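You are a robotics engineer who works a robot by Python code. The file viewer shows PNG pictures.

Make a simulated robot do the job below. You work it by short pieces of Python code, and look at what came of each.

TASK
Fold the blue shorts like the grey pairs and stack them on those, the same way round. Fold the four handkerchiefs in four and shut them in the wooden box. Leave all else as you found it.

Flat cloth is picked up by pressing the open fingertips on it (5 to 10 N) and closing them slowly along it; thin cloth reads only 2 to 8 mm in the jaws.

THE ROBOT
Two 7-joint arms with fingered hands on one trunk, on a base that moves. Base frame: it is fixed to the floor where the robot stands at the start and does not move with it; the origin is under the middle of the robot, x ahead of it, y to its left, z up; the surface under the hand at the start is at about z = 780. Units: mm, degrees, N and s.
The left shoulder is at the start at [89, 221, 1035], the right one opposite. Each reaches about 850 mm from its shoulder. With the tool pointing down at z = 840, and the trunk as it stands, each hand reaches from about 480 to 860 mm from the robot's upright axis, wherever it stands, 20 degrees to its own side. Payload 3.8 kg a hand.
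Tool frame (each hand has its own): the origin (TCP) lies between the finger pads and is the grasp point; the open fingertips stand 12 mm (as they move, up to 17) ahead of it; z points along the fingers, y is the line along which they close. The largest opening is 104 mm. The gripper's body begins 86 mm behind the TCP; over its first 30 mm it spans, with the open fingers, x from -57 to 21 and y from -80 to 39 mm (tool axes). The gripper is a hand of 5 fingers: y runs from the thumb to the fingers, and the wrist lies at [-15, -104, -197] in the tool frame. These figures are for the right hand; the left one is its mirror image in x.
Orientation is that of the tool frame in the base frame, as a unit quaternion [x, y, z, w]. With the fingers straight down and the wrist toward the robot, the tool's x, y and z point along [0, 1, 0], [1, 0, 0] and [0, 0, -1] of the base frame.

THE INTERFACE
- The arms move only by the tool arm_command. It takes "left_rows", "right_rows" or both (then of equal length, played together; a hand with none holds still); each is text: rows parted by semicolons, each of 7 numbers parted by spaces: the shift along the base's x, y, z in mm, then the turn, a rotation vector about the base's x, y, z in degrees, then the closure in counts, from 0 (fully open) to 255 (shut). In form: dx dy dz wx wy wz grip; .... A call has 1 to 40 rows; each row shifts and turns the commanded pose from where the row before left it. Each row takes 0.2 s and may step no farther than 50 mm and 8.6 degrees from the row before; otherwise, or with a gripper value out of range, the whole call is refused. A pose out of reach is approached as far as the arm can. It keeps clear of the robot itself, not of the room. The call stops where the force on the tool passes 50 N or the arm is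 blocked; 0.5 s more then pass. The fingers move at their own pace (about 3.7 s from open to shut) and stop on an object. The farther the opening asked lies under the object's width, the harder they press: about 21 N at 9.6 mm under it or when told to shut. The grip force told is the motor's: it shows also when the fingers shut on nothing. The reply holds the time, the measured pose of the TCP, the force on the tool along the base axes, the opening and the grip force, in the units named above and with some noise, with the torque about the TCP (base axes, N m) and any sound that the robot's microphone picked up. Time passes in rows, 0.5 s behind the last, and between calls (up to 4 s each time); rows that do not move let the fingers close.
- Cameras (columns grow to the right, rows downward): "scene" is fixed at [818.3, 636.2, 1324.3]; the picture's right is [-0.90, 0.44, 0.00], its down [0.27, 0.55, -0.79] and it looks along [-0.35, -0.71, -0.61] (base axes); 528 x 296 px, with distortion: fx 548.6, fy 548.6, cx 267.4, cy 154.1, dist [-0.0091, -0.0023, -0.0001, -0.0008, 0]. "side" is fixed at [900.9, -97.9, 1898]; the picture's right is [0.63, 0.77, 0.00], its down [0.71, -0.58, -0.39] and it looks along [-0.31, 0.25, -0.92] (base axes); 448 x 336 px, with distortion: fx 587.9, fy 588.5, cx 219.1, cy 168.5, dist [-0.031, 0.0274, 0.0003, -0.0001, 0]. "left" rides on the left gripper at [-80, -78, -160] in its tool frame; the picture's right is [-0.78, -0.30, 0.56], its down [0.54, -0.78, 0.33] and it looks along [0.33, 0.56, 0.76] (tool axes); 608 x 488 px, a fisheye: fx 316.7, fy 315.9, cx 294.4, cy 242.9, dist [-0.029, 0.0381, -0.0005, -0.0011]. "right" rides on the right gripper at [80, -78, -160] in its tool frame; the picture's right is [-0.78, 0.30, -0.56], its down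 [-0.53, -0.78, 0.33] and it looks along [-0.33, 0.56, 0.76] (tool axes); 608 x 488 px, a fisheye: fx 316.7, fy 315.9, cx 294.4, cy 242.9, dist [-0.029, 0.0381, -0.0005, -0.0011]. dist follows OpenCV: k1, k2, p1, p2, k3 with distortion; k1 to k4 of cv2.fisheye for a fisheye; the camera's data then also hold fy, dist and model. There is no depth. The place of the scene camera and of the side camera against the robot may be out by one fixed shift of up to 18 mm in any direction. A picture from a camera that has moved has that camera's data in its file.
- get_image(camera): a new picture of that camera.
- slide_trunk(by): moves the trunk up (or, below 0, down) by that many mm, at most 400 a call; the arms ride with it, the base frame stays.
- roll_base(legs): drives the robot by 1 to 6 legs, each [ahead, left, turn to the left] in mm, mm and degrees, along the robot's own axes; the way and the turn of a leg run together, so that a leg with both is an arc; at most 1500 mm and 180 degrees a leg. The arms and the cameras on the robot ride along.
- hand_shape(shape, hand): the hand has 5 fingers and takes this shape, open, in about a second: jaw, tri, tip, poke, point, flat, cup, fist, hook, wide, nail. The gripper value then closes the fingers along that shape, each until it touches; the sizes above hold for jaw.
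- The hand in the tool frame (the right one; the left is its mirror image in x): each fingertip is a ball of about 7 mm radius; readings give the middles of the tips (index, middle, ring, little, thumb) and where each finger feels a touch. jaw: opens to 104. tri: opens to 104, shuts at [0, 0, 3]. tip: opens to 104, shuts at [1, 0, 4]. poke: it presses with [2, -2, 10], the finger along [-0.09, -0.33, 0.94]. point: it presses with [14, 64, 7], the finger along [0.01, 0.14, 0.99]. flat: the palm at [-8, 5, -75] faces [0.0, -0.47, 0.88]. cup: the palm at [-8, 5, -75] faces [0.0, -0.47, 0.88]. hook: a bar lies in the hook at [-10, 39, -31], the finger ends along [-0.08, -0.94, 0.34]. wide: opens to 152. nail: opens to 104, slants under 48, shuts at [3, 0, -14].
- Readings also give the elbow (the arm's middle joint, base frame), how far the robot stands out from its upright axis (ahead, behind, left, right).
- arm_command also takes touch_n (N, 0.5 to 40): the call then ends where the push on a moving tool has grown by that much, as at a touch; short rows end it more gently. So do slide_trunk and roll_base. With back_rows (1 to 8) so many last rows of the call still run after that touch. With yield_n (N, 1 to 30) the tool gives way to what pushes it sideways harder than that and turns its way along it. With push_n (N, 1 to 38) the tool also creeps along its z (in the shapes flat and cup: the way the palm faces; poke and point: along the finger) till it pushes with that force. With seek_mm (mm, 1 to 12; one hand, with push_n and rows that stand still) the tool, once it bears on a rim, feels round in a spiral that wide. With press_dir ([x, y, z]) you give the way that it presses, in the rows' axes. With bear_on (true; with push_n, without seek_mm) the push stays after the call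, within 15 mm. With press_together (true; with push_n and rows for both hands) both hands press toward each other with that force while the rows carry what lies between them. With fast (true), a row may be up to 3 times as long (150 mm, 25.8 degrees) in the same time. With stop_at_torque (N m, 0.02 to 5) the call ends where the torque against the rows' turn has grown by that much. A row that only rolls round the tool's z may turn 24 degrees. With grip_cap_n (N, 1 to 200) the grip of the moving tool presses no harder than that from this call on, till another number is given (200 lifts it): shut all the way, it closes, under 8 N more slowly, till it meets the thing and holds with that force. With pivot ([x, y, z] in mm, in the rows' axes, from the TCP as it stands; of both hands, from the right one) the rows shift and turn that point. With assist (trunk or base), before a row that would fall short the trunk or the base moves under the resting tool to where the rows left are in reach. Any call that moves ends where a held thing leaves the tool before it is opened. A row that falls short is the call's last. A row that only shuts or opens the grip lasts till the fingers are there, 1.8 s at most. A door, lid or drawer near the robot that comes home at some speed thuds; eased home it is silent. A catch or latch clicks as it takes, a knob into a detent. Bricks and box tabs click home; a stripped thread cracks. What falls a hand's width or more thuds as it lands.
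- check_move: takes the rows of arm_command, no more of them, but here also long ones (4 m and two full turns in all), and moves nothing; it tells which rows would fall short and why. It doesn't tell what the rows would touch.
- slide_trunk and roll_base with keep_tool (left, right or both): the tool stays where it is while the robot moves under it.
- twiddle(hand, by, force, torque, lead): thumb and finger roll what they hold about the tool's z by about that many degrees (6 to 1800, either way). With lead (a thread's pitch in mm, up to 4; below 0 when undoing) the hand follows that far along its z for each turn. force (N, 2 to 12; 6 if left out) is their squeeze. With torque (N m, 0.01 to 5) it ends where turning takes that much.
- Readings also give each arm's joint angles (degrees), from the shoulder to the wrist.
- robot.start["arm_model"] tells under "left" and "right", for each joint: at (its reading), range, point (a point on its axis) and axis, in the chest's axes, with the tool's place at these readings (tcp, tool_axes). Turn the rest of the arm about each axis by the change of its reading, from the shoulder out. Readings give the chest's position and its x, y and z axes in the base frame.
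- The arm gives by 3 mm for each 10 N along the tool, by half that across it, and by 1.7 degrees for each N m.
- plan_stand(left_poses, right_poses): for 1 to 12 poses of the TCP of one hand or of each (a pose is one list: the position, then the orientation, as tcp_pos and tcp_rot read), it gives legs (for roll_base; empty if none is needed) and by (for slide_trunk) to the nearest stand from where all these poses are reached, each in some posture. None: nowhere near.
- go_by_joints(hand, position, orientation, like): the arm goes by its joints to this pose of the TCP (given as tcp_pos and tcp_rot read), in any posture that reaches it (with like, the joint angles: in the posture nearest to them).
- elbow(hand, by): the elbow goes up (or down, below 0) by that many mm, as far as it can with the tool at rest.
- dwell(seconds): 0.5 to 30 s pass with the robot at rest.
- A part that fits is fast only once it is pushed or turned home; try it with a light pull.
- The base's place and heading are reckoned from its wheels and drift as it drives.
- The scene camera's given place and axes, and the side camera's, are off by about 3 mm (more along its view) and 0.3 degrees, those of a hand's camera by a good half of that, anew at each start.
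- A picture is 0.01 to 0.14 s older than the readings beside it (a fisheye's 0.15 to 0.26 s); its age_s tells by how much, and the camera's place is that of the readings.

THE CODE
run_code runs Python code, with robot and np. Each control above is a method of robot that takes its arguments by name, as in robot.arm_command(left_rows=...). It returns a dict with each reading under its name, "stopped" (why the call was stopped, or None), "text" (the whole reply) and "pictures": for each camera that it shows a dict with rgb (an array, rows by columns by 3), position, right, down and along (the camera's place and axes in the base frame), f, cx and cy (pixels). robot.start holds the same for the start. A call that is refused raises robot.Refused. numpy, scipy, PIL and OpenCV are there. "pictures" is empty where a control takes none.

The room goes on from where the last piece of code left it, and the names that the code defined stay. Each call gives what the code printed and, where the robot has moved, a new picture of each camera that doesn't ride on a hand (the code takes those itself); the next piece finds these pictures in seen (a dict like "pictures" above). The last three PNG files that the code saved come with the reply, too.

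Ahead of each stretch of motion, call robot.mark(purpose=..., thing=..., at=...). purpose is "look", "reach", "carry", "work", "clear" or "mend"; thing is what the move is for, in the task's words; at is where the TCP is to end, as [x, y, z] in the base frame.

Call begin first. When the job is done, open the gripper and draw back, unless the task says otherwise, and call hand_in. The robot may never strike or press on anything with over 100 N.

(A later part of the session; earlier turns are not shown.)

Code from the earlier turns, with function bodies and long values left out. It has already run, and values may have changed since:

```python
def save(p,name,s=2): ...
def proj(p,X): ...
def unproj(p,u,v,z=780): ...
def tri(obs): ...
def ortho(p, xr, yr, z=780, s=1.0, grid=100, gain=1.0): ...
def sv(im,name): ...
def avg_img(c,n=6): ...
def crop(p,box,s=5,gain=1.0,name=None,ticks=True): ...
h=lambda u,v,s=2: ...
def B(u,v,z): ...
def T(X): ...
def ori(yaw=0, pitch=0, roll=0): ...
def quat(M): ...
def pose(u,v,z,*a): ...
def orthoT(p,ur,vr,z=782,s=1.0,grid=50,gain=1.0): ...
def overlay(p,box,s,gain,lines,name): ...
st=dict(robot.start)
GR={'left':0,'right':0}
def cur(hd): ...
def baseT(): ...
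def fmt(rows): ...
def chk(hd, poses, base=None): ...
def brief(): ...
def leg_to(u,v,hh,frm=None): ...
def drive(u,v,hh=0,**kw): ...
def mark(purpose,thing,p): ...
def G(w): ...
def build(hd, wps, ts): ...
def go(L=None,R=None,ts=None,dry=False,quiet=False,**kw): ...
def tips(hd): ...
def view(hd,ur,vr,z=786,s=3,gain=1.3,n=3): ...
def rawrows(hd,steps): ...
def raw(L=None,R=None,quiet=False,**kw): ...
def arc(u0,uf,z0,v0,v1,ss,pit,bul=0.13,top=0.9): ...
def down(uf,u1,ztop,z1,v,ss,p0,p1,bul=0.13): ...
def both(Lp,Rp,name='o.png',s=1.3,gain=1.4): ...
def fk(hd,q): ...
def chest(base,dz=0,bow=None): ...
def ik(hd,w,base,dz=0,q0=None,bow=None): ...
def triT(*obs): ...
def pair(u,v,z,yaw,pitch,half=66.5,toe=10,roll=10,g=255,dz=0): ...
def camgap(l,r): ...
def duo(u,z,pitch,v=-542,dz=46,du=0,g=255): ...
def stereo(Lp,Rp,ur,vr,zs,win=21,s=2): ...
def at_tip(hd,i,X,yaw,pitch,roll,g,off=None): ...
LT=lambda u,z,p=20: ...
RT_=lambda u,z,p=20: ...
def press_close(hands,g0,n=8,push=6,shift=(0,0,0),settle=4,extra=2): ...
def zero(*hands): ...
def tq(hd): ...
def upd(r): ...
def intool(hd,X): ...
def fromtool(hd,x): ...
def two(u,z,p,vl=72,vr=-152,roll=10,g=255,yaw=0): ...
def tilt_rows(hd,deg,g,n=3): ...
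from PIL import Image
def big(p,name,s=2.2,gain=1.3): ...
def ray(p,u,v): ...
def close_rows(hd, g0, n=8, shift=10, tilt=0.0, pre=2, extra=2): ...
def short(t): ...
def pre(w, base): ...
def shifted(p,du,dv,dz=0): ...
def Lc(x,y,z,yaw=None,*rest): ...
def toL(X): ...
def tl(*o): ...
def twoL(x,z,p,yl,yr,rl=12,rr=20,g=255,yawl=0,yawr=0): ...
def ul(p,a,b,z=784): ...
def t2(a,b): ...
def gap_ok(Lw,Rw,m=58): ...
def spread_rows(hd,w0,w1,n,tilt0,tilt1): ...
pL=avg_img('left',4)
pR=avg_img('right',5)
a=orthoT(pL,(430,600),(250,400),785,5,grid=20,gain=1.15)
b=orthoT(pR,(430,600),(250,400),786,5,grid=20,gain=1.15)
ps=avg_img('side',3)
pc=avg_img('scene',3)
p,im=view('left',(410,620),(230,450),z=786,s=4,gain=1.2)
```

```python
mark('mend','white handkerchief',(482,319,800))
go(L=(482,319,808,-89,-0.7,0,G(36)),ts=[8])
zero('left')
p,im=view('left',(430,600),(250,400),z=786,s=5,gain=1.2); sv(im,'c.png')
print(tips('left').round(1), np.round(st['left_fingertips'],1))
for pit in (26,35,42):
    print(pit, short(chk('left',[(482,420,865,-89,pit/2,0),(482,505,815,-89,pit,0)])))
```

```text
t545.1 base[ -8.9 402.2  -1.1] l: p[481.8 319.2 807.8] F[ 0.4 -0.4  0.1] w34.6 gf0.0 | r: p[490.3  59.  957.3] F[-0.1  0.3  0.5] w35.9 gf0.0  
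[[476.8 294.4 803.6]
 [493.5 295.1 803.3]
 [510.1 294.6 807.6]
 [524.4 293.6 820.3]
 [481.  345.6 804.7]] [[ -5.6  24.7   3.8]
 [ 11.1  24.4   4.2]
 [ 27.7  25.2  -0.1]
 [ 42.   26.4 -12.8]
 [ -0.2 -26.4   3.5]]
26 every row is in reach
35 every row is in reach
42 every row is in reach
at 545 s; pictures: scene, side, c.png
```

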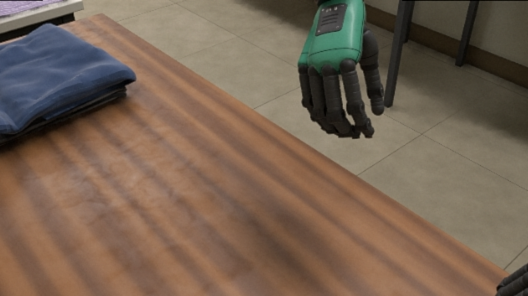

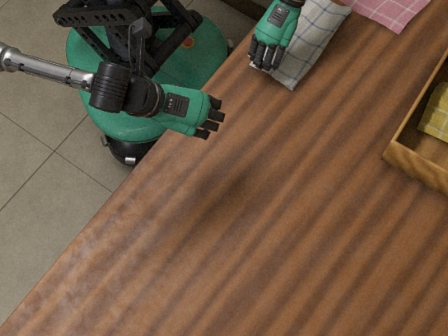

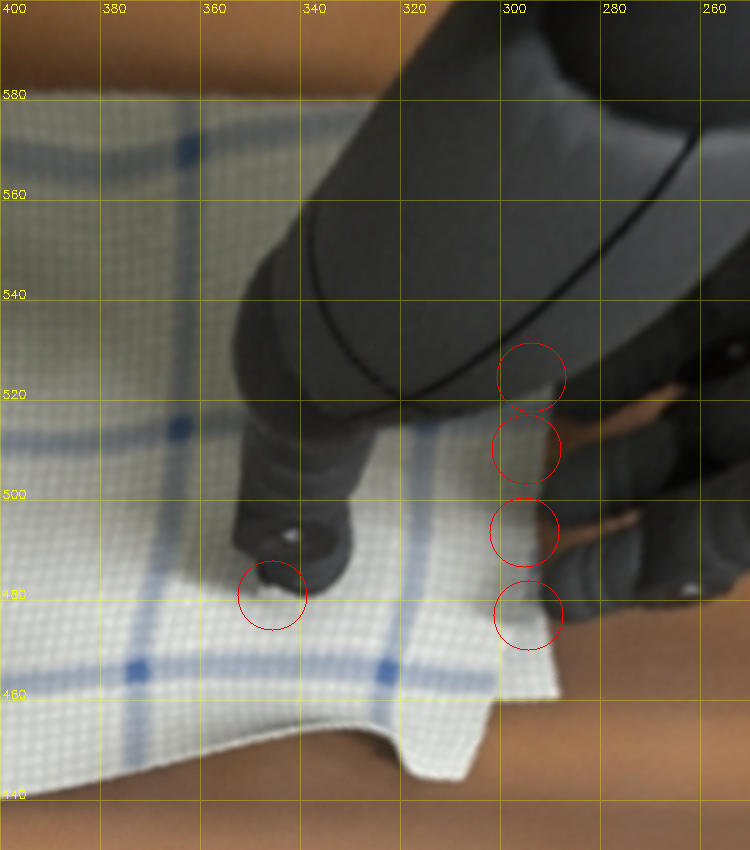

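```python
mark('reach','white handkerchief',(479,318,794))
go(L=(479,318.3,799,-89,-0.5,5,G(36)),ts=[3],quiet=True)
zero('left')
raw(L=[(0,0,0,G(36))]*5,push_n=8,press_dir=[0,0,-1])
print(tq('left')); print(tips('left').round(1))
p,im=view('left',(430,600),(250,400),z=786,s=5,gain=1.2); sv(im,'c.png')
```

```text
t547.5 base[ -8.9 402.2  -1.1] l: p[479.1 317.5 791.9] F[0.1 0.1 8.3] w37.3 gf0.0 | r: p[489.2  59.3 957.3] F[-0.2  0.3  0.4] w35.9 gf0.1  
Fz=-8.8 Fy=-0.4 bears at y=1 x=-16 touch=[[-9.9, 24.7, 11.6], None, None, None, [-2.7, -28.5, 12.4]]
[[473.5 293.8 788.7]
 [490.7 293.2 788.6]
 [506.9 292.5 794.4]
 [520.  291.4 808.3]
 [479.  343.9 788.5]]
at 548 s; pictures: scene, side, c.png
```

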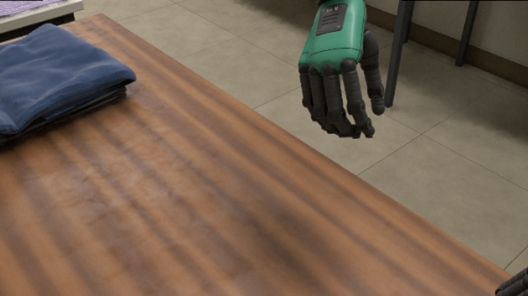

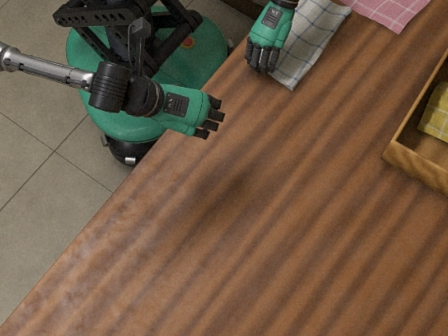

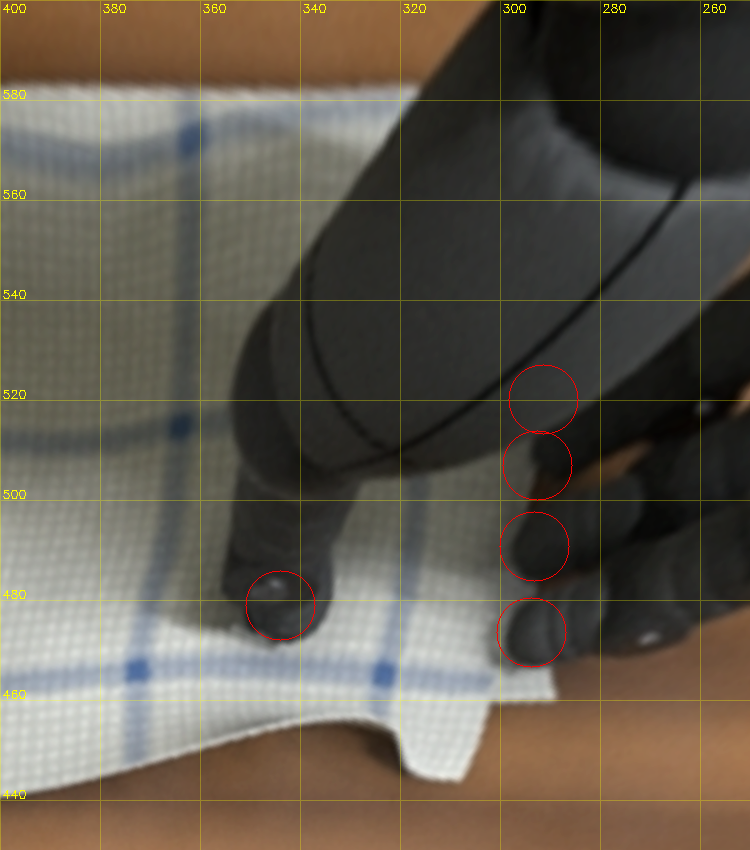

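```python
mark('work','white handkerchief',(479,337,793))
rows=close_rows('left',G(36),n=9,shift=18,tilt=0.0,pre=1,extra=2)
upd(robot.arm_command(left_rows=fmt(rows),push_n=8,press_dir=[0,0,-1])); GR['left']=255; brief(); print(tq('left'))
p=avg_img('left',2); crop(p,(150,150,450,400),3,1.2,'c.png')
ps=avg_img('side',3); crop(ps,(230,0,370,110),7,1.1,'a.png')
```

```text
t550.4 base[ -8.8 402.2  -1.1] l: p[475.9 333.3 792.9] F[ 1.9 -1.6  9.6] w5.1 gf21.5 | r: p[489.5  59.1 957.3] F[-0.3  0.2  0.2] w35.9 gf0.1  
Fz=-9.9 Fy=1.4 bears at y=15 x=-12 touch=[[-12.5, 11.7, 12.3], None, None, None, None]
at 550 s; pictures: scene, side, c.png, a.png
```

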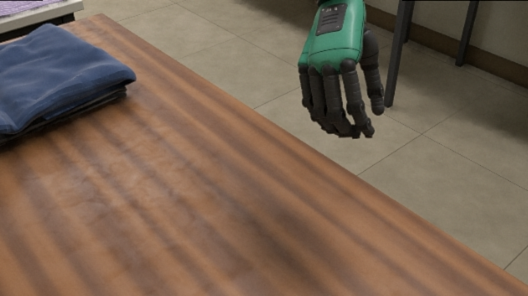

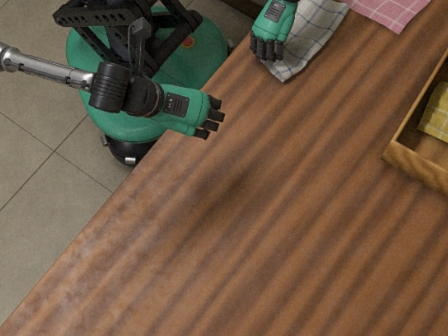

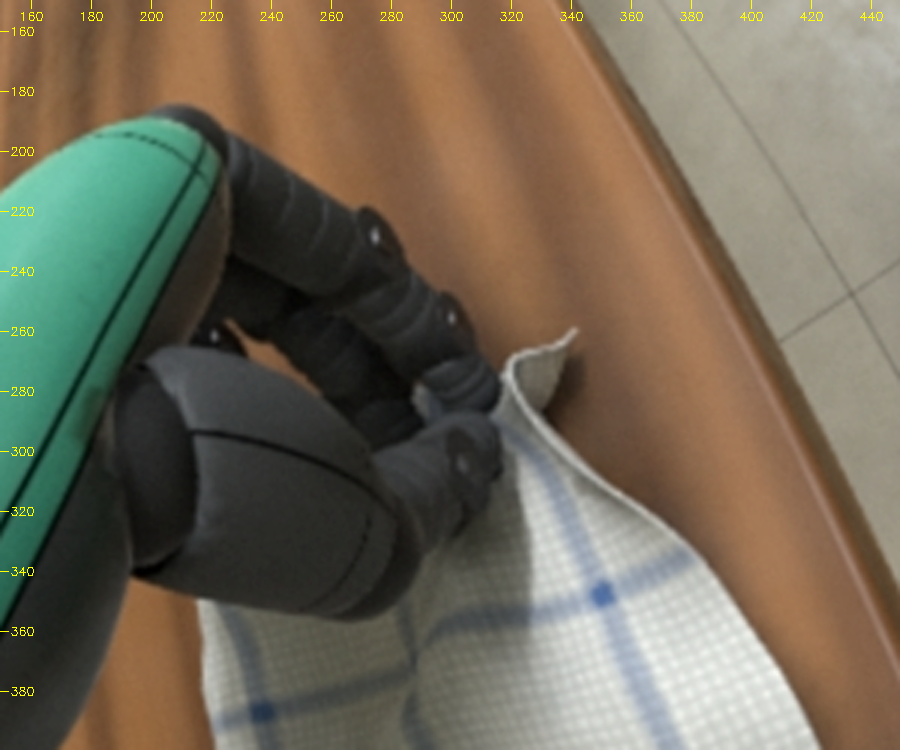

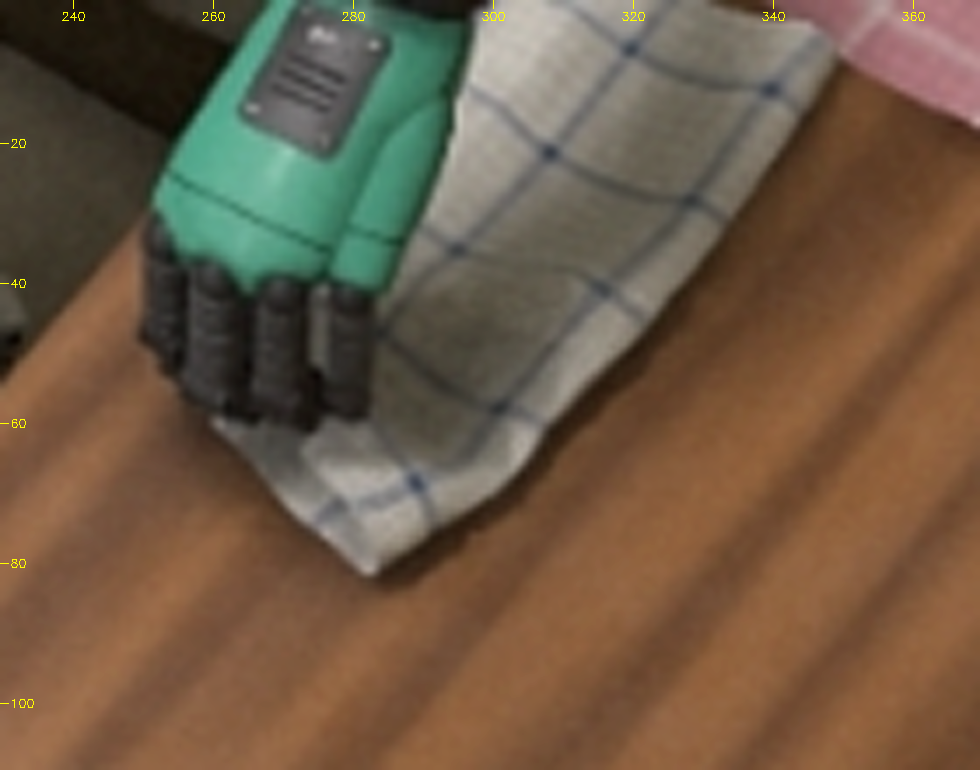

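```python
mark('work','white handkerchief',(477,362,850))
go(L=[(476,338,818,-89,2,3,255),(477,362,850,-89,8,0,255)],ts=[3,7])
p=avg_img('left',2); big(p,'c.png',1.8,1.2)
ps=avg_img('side',3); crop(ps,(230,0,370,110),7,1.1,'a.png')
pr=avg_img('right',2); big(pr,'b.png',1.8,1.2)
```

```text
t552.3 base[ -8.9 402.2  -1.1] l: p[475.1 364.3 844.6] F[-0.3 -0.2 -0.1] w0.8 gf20.8 | r: p[490.2  59.3 957.3] F[-0.3  0.2  0.4] w35.9 gf0.0
at 552 s; pictures: scene, side, c.png, a.png, b.png
```

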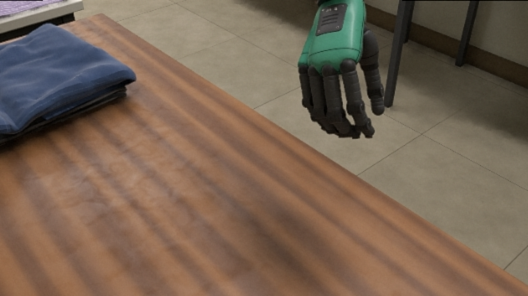

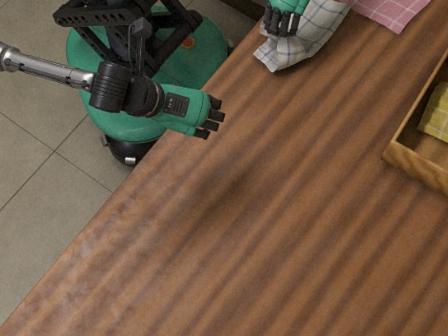

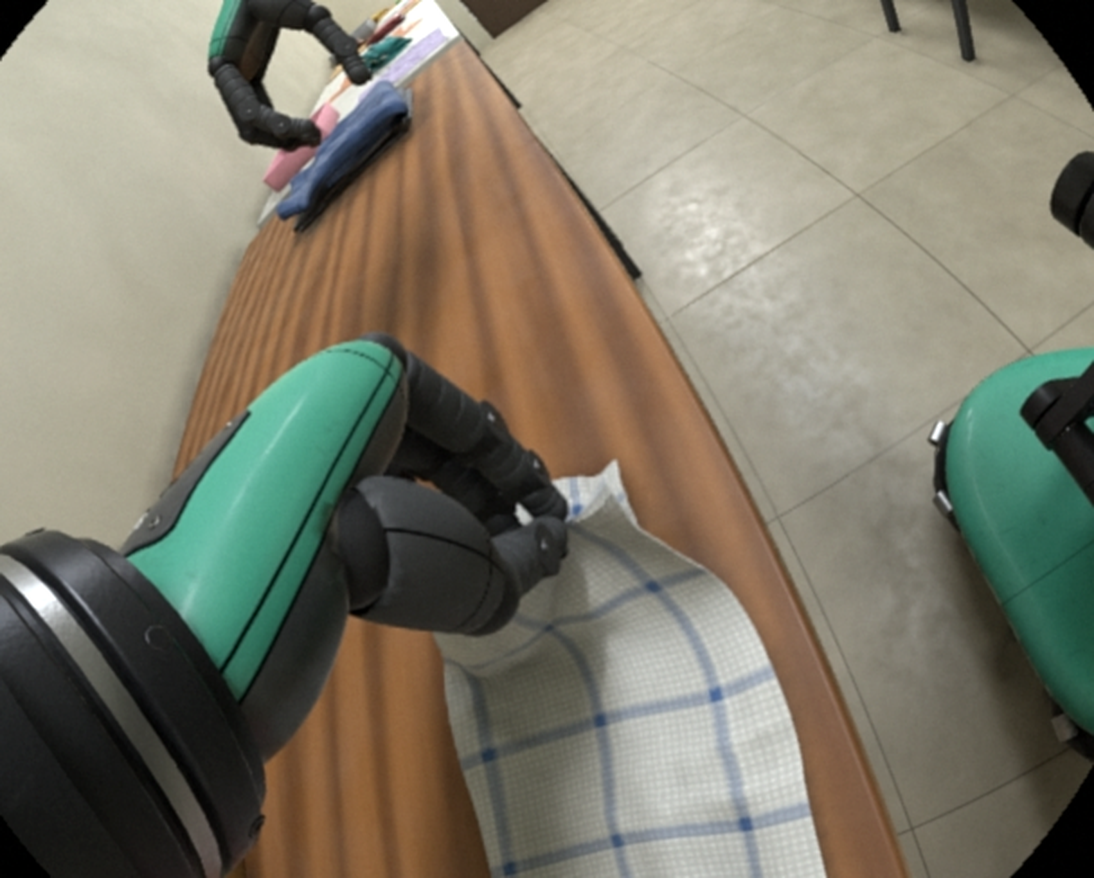

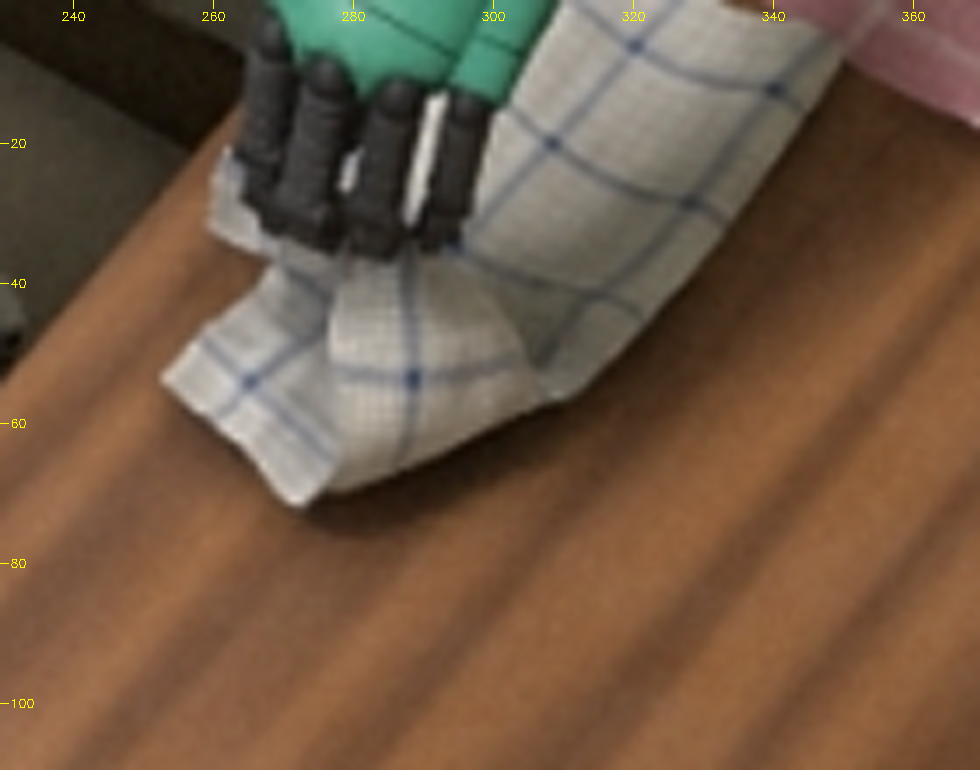

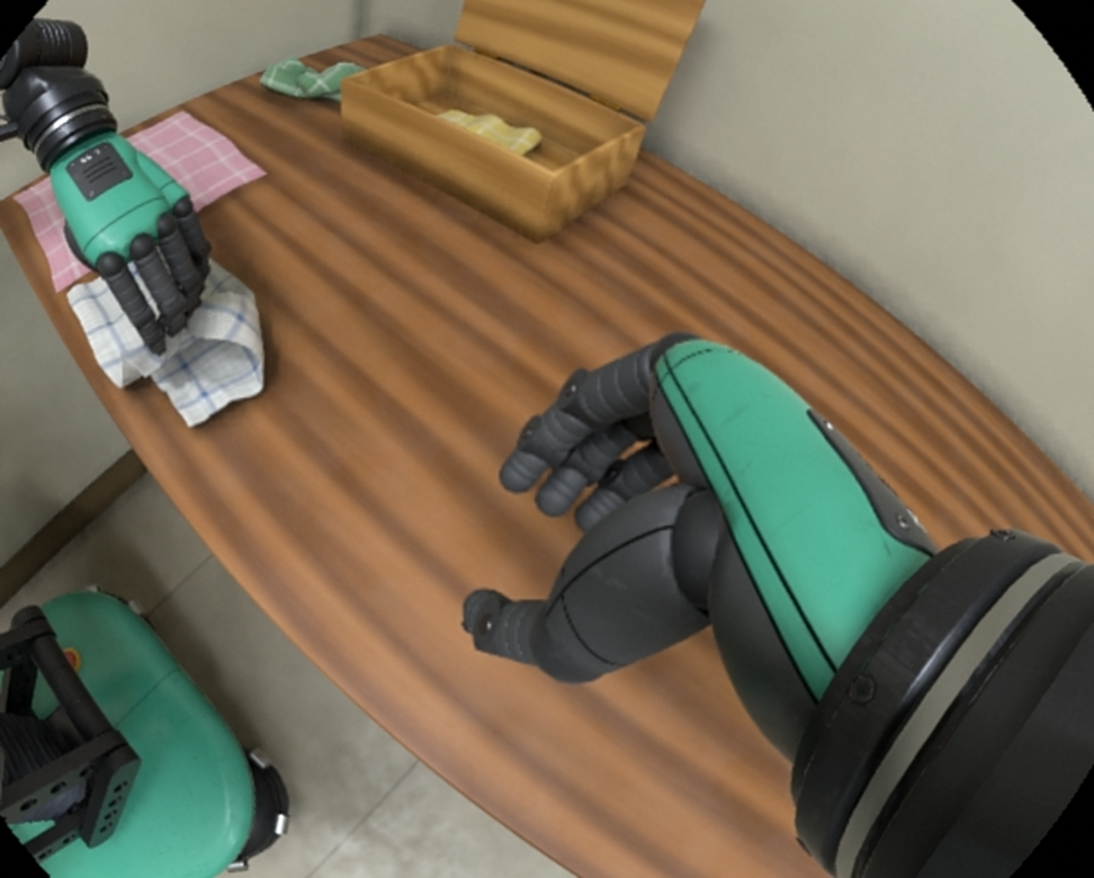

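```python
ps=avg_img('side',4); pr=avg_img('right',4); pl=avg_img('left',3)
q=shifted(ps,-12,-30)
sv(orthoT(q,(400,640),(240,600),784,3,grid=20,gain=1.1),'a.png')
sv(orthoT(pr,(400,640),(240,600),786,3,grid=20,gain=1.1),'b.png')
sv(orthoT(pl,(400,640),(240,600),784,3,grid=20,gain=1.1),'c.png')
```

```text
at 552 s; pictures: a.png, b.png, c.png
```

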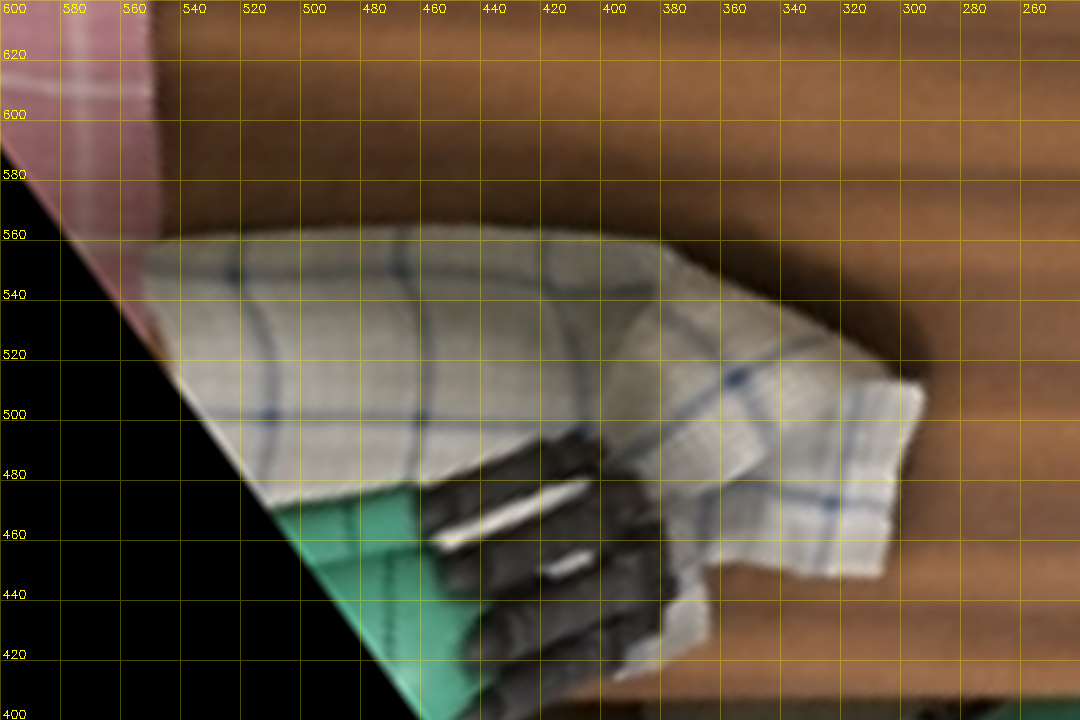

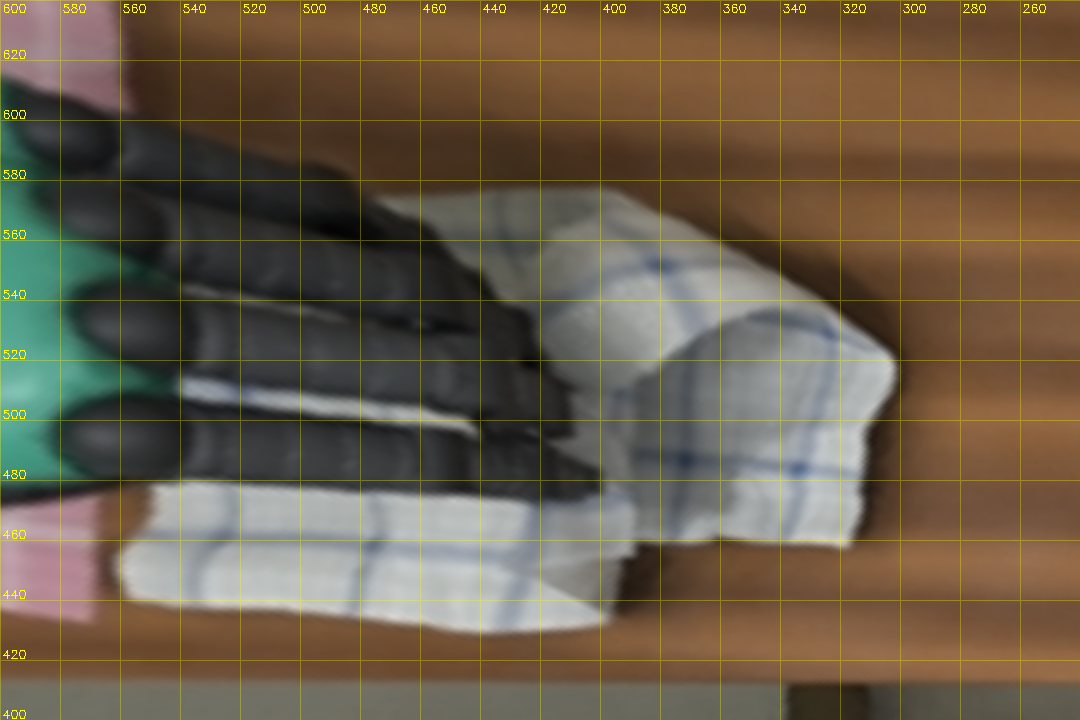

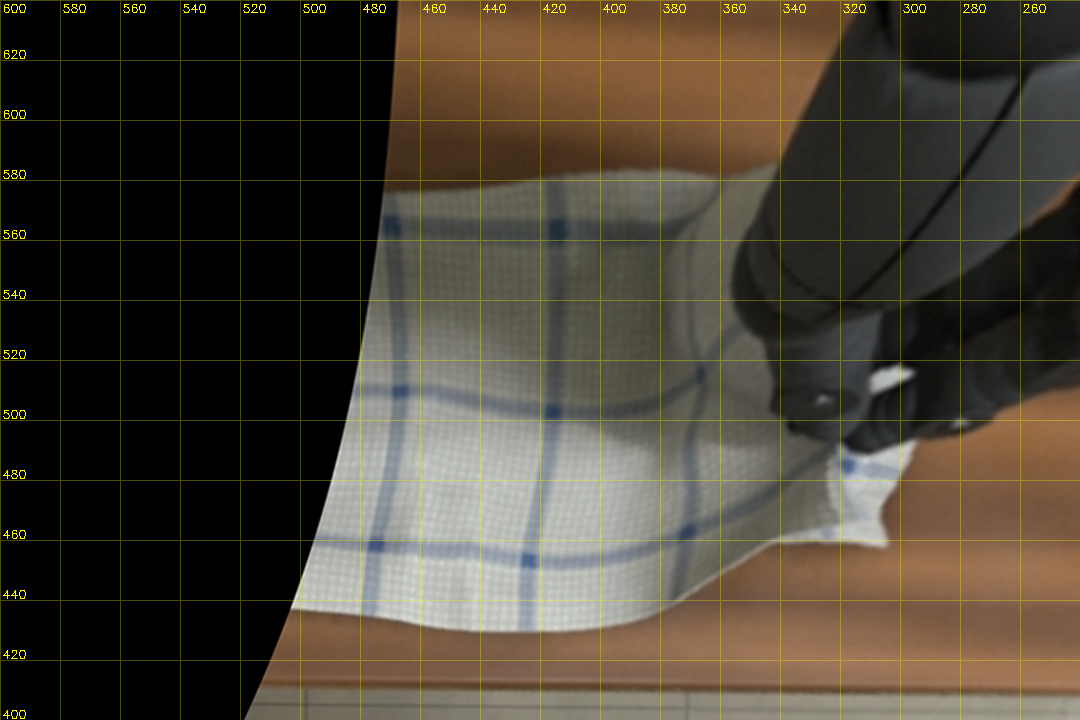

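```python
def up(p,a,b,z): return T(unproj(p,a/1.8,b/1.8,z)).round(0)
print('skirting bottom',[up(pr,a,b,0) for a,b in[(10,592),(70,535),(140,474)]])
print('table left end',[up(pr,a,b,784) for a,b in[(3,200),(130,128),(250,75),(380,35)]])
print('pink',[up(pr,a,b,784) for a,b in[(15,195),(185,112),(265,173),(57,290)]])
sv(orthoT(pr,(380,1150),(480,950),784,1.3,grid=50,gain=1.1),'a.png')
crop(pr,(0,0,260,340),3.5,1.2,'b.png')
print(st['text'])
```

```text
skirting bottom [array([-64., 932.,   0.]), array([147., 931.,   0.]), array([378., 927.,   0.])]
table left end [array([435., 842., 784.]), array([638., 847., 784.]), array([848., 853., 784.]), array([1116.,  850.,  784.])]
pink [array([452., 835., 784.]), array([714., 815., 784.]), array([699., 563., 784.]), array([435., 575., 784.])]
t: 552.3
left_tcp_pos: [367.9, 472.3, 844.6]
left_tcp_rot: [0.989, 0.134, 0.007, 0.066]
left_wrist_force: [-0.2, -0.3, -0.1]
left_wrist_torque: [0.02, 0.0, 0.02]
left_width: 0.8
left_gripper_force: 20.8
left_shape: jaw
left_fingertips: [[-4.9, 11.8, 4.9], [11.0, 3.8, 2.0], [28.0, 1.8, 1.3], [43.7, 3.6, -11.9], [-0.7, -0.1, 0.5]]
left_joint angles: [69.2, 32.7, -68.4, 94.3, 91.7, -58.9, -38.8]
left_elbow: [86.3, 800.0, 1007.0]
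right_tcp_pos: [459.4, 180.9, 957.3]
right_tcp_rot: [0.452, 0.866, 0.097, -0.193]
right_wrist_force: [-0.3, 0.1, 0.4]
right_wrist_torque: [-0.04, -0.02, -0.03]
right_width: 35.9
right_gripper_force: 0.0
right_shape: jaw
right_fingertips: [[6.0, 25.4, 4.8], [-11.4, 25.1, 3.3], [-26.4, 25.8, 0.3], [-43.4, 27.6, -11.7], [0.2, -25.6, 3.6]]
right_joint angles: [36.8, 74.6, -17.0, 97.5, 104.9, -68.9, -2.8]
right_elbow: [127.9, -71.0, 1065.1]
left joints allow a turn about the tool's z of: [140.0, -190.0]
trunk travel left (down, up): [-208.0, 249.0]
robot x, y, heading: [-110.0, 387.0, 13.5]
stands out: [570.0, 360.0, 430.0, 570.0]
chest position: [-91.8, 390.4, 1134.5]
chest axes: [[0.9586, 0.2342, -0.162], [-0.2374, 0.9714, 0.0], [0.1574, 0.0385, 0.9868]]
at 552 s; pictures: a.png, b.png
```

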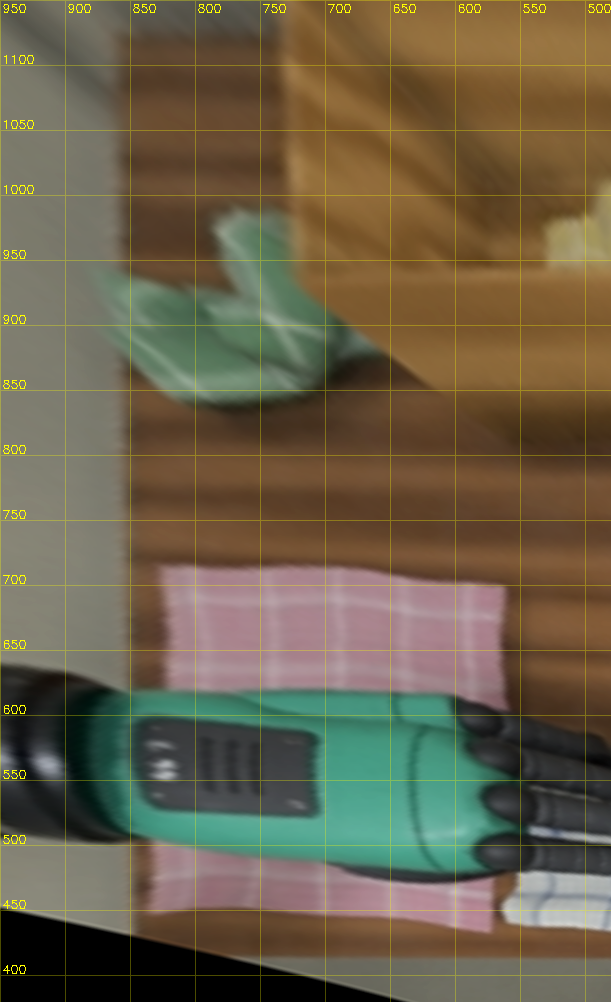

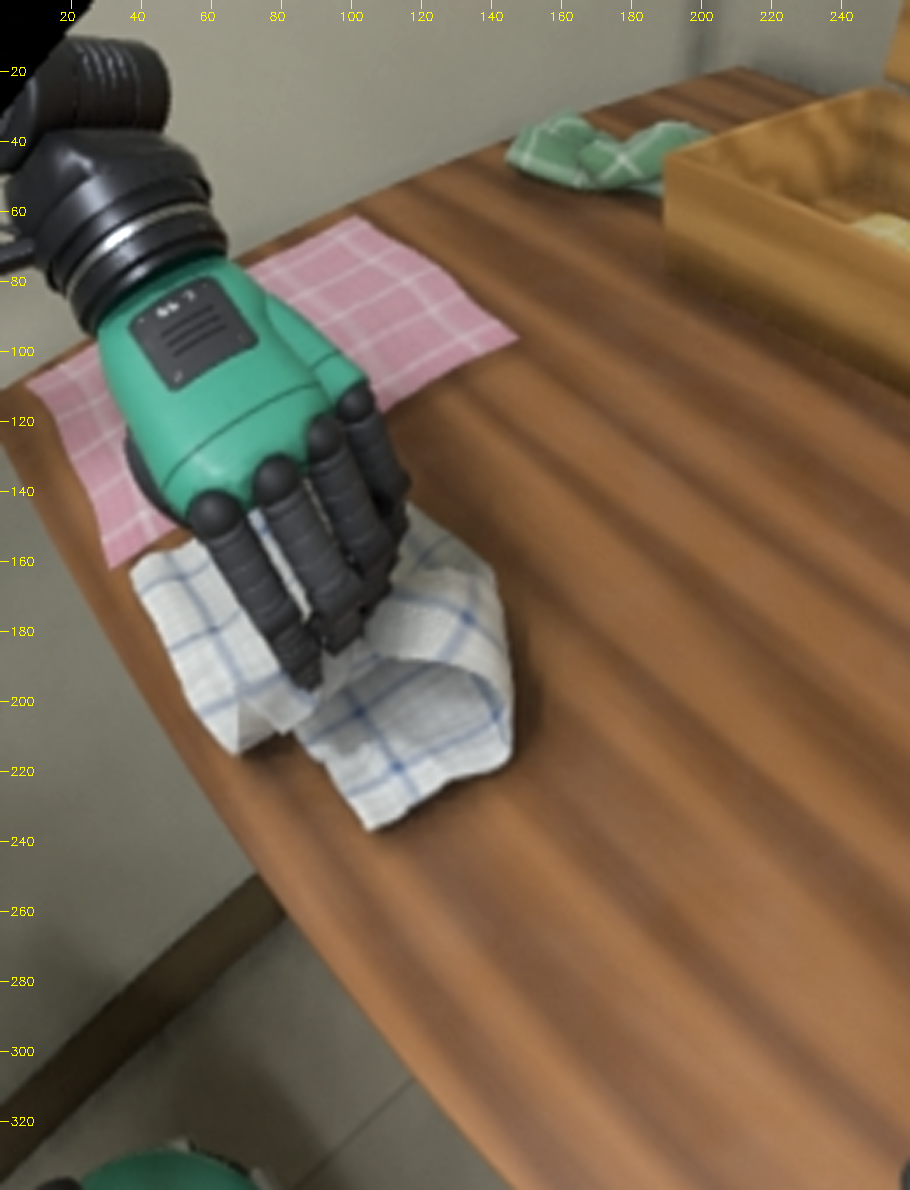

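```python
for base in [None,(-100,400,0),(-200,400,0),(-100,300,0),(-100,250,0),(-200,250,0)]:
    for v in (400,):
        for yaw in (0,-25):
            for pit in (45,60):
                t=chk('left',[(430,v,880,yaw,20,0),(395,v,800,yaw,pit,0)],base)
                print(base,v,yaw,pit,short(t)[:150])
for base in [None,(-100,400,0),(-200,400,0)]:
    for v in (200,300):
        for yaw in (0,25):
            for pit in (45,60):
                t=chk('right',[(430,v,880,yaw,20,0),(395,v,800,yaw,pit,0)],base)
                print('R',base,v,yaw,pit,short(t)[:150])
```

```text
None 400 0 45 every row is in reach
None 400 0 60 every row is in reach
None 400 -25 45 every row is in reach
None 400 -25 60 every row is in reach
(-100, 400, 0) 400 0 45 every row is in reach
(-100, 400, 0) 400 0 60 every row is in reach
(-100, 400, 0) 400 -25 45 every row is in reach
(-100, 400, 0) 400 -25 60 every row is in reach
(-200, 400, 0) 400 0 45 every row is in reach
(-200, 400, 0) 400 0 60 every row is in reach
(-200, 400, 0) 400 -25 45 every row is in reach
(-200, 400, 0) 400 -25 60 every row is in reach
(-100, 300, 0) 400 0 45 every row is in reach
(-100, 300, 0) 400 0 60 every row is in reach
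(-100, 300, 0) 400 -25 45 every row is in reach
(-100, 300, 0) 400 -25 60 every row is in reach
(-100, 250, 0) 400 0 45 every row is in reach
(-100, 250, 0) 400 0 60 every row is in reach
(-100, 250, 0) 400 -25 45 every row is in reach
(-100, 250, 0) 400 -25 60 every row is in reach
(-200, 250, 0) 400 0 45 every row is in reach
(-200, 250, 0) 400 0 60 every row is in reach
(-200, 250, 0) 400 -25 45 every row is in reach
(-200, 250, 0) 400 -25 60 every row is in reach
R None 200 0 45 right hand would fall short: row 1, 2 (row 1: joint 4 at its end (1 is at the shoulder); short by 20.0 mm and 5.0 degrees; another posture of the arm 
R None 200 0 60 right hand would fall short: row 1, 2 (row 1: joint 4 at its end (1 is at the shoulder); short by 20.0 mm and 5.0 degrees; another posture of the arm 
R None 200 25 45 every row is in reach
R None 200 25 60 every row is in reach
R None 300 0 45 every row is in reach
R None 300 0 60 every row is in reach
R None 300 25 45 every row is in reach
R None 300 25 60 every row is in reach
R (-100, 400, 0) 200 0 45 every row is in reach
R (-100, 400, 0) 200 0 60 every row is in reach
R (-100, 400, 0) 200 25 45 every row is in reach
R (-100, 400, 0) 200 25 60 every row is in reach
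R (-100, 400, 0) 300 0 45 every row is in reach
R (-100, 400, 0) 300 0 60 every row is in reach
R (-100, 400, 0) 300 25 45 every row is in reach
R (-100, 400, 0) 300 25 60 every row is in reach
R (-200, 400, 0) 200 0 45 every row is in reach
R (-200, 400, 0) 200 0 60 every row is in reach
R (-200, 400, 0) 200 25 45 every row is in reach
R (-200, 400, 0) 200 25 60 every row is in reach
R (-200, 400, 0) 300 0 45 every row is in reach
R (-200, 400, 0) 300 0 60 every row is in reach
R (-200, 400, 0) 300 25 45 every row is in reach
R (-200, 400, 0) 300 25 60 every row is in reach
at 552 s; pictures: scene, side
```

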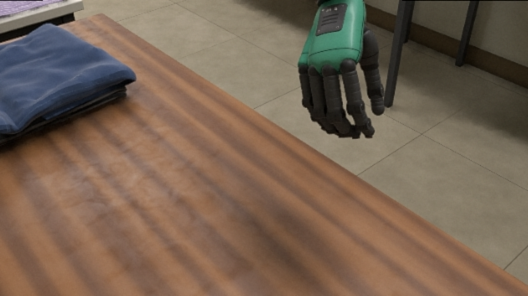

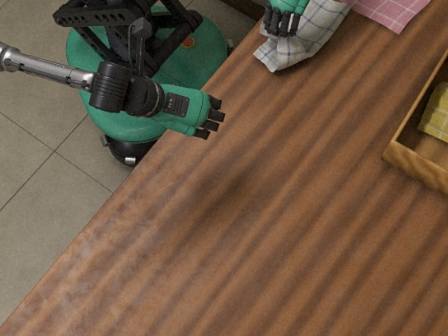

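```python
mark('mend','white handkerchief',(492,334,797))
go(L=[(494,348,832,-89,4,0,255),(498,337,810,-89,0,0,255),(492,334,797,-89,-2,0,255),(492,318,799,-89,-2,0,G(34)),(500,322,835,-89,0,0,G(60))],ts=[3,5,7,13,18])
p,im=view('left',(410,620),(250,520),z=786,s=3.5,gain=1.2); sv(im,'c.png')
ps=avg_img('side',4); pr=avg_img('right',4)
sv(orthoT(shifted(ps,-12,-30),(400,640),(240,600),784,3,grid=20,gain=1.1),'a.png')
crop(pr,(0,60,200,260),4,1.2,'b.png')
```

```text
t556.4 base[ -8.9 402.2  -1.1] l: p[499.9 321.7 834.7] F[0.  0.  0.2] w57.8 gf0.1 | r: p[490.2  59.1 957.2] F[-0.3  0.2  0.4] w35.9 gf0.0
at 556 s; pictures: scene, side, c.png, a.png, b.png
```

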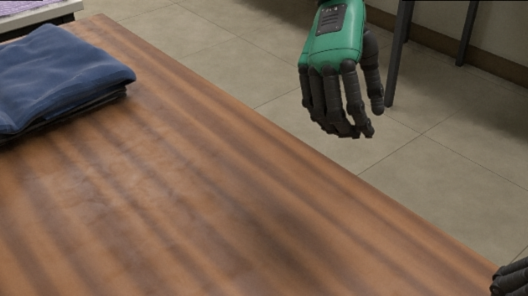

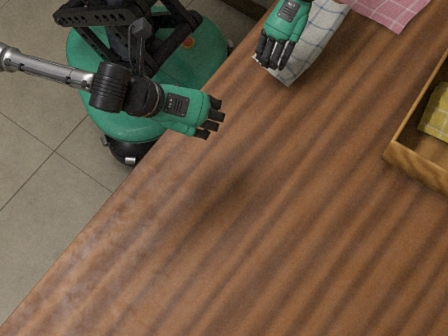

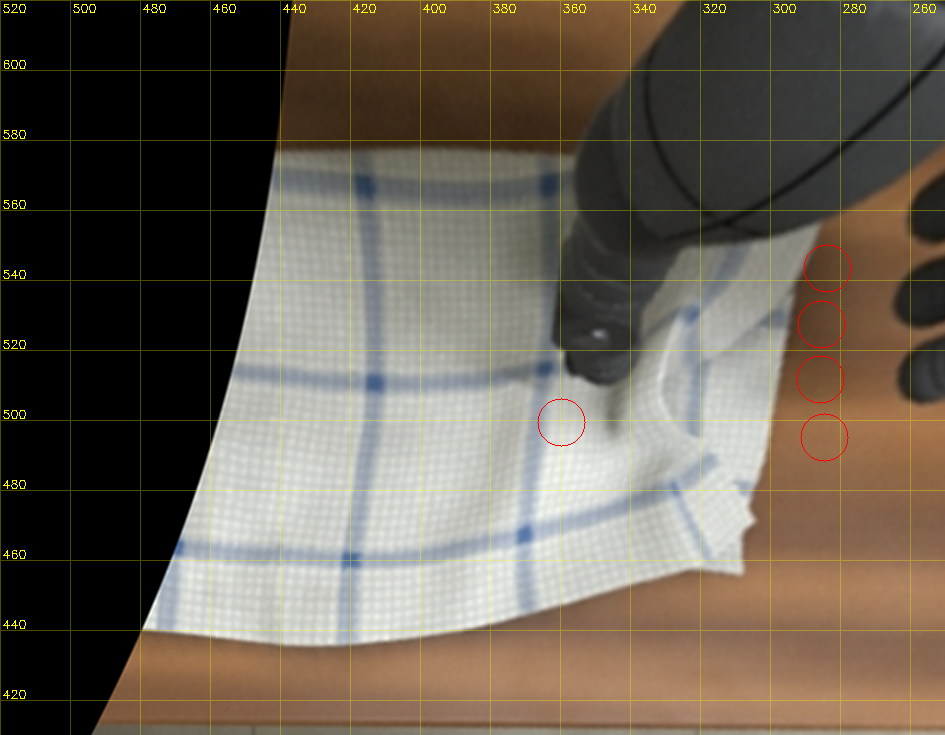

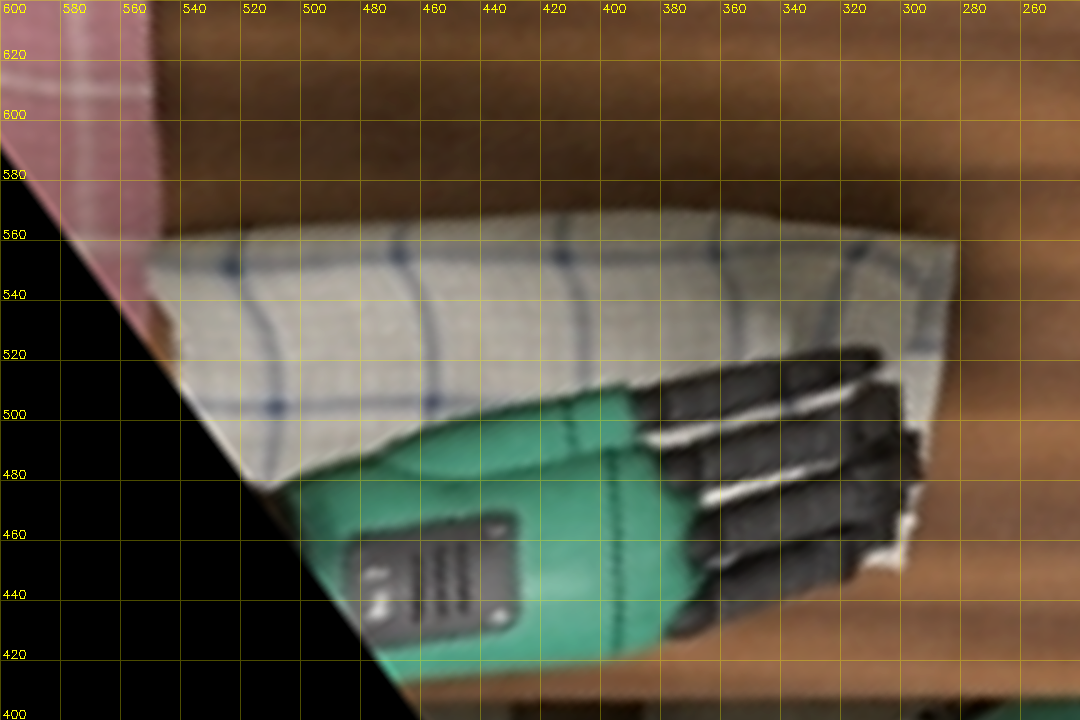

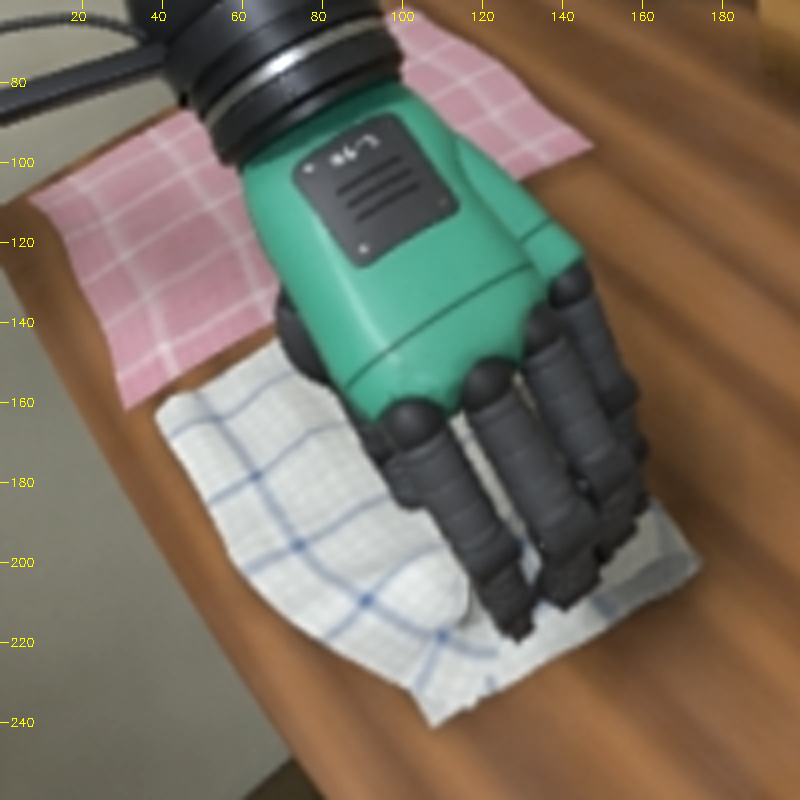

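```python
mark('reach','white handkerchief',(506,334,794))
go(L=(506,334,808,-86,0,0,G(40)),ts=[6])
p,im=view('left',(440,600),(260,400),z=785,s=5.5,gain=1.2); sv(im,'c.png')
crop(p,(200,170,420,400),4,1.2,'b.png')
print(tips('left').round(1))
```

```text
t557.9 base[ -8.9 402.2  -1.1] l: p[506.  334.  807.9] F[ 0.2 -0.3 -0.2] w40.8 gf0.1 | r: p[490.2  59.1 957.2] F[-0.1  0.2  0.4] w35.9 gf0.0  
[[502.4 307.1 804.5]
 [519.  308.2 803.8]
 [535.6 307.9 808.4]
 [549.7 306.8 820.5]
 [504.2 362.  805.1]]
at 558 s; pictures: scene, side, c.png, b.png
```

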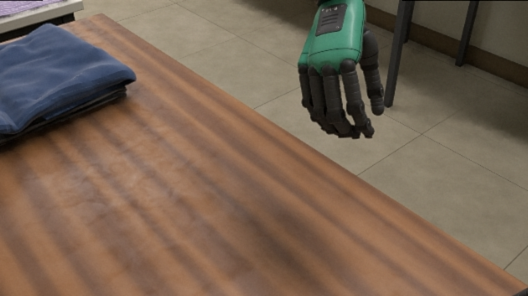

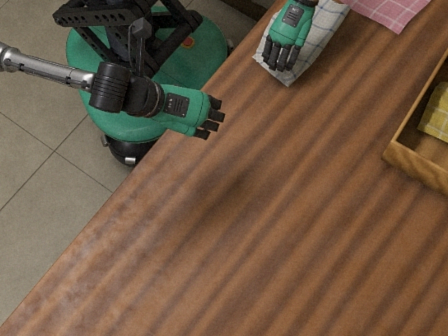

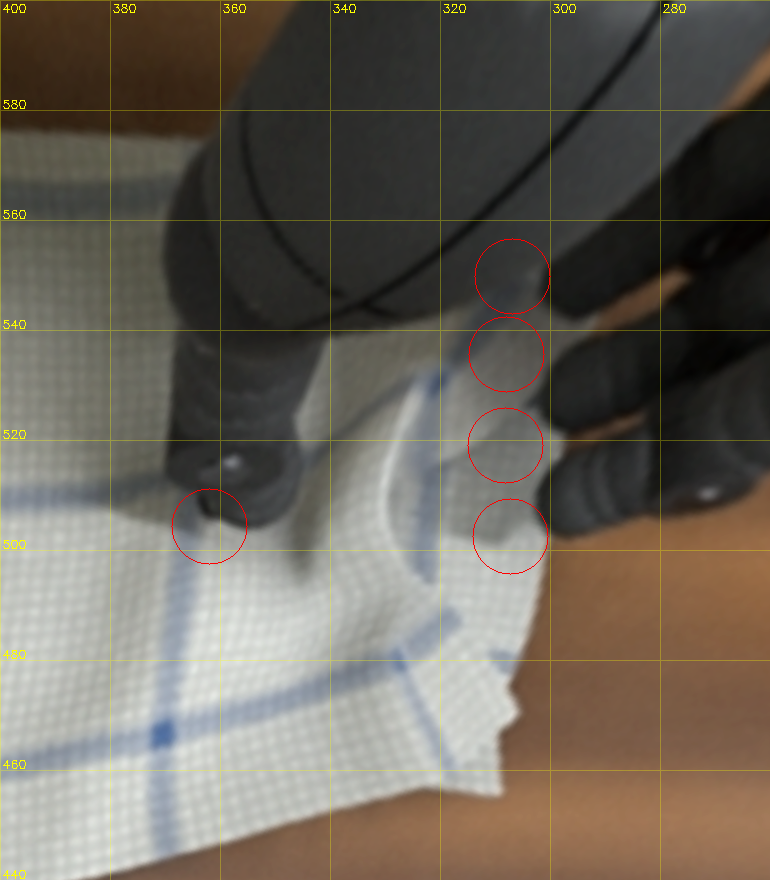

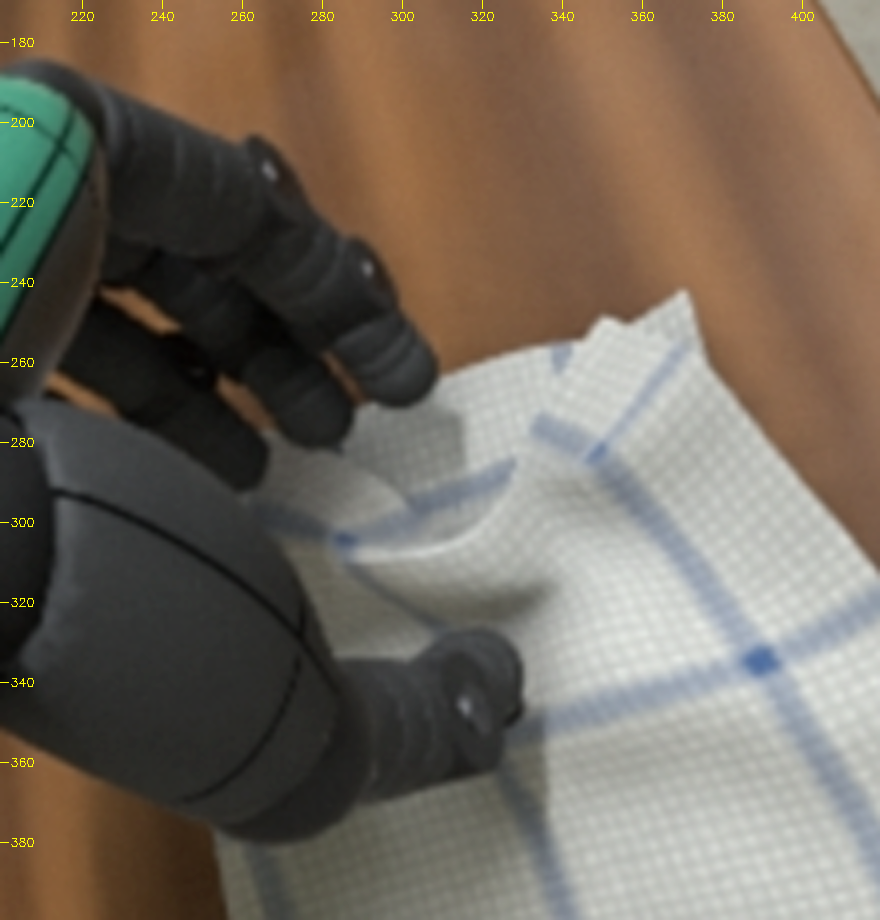

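```python
mark('reach','white handkerchief',(502,337,793))
go(L=(502,337.5,799,-86,0.2,0,G(40)),ts=[3],quiet=True)
zero('left')
raw(L=[(0,0,0,G(40))]*5,push_n=9,press_dir=[0,0,-1])
print(tq('left')); print(tips('left').round(1))
p,im=view('left',(440,600),(260,400),z=785,s=5.5,gain=1.2); sv(im,'c.png')
```

```text
t560.4 base[ -8.9 402.2  -1.1] l: p[502.  337.1 792.1] F[-0.   0.2  9.8] w40.0 gf0.1 | r: p[489.3  59.1 957.5] F[-0.2  0.3  0.5] w35.9 gf0.0  
Fz=-9.8 Fy=-0.3 bears at y=-31 x=-1 touch=None
[[498.3 310.1 788.5]
 [515.  311.2 788. ]
 [531.5 310.9 792.7]
 [545.6 309.8 804.8]
 [500.2 365.  789.4]]
at 560 s; pictures: scene, side, c.png
```

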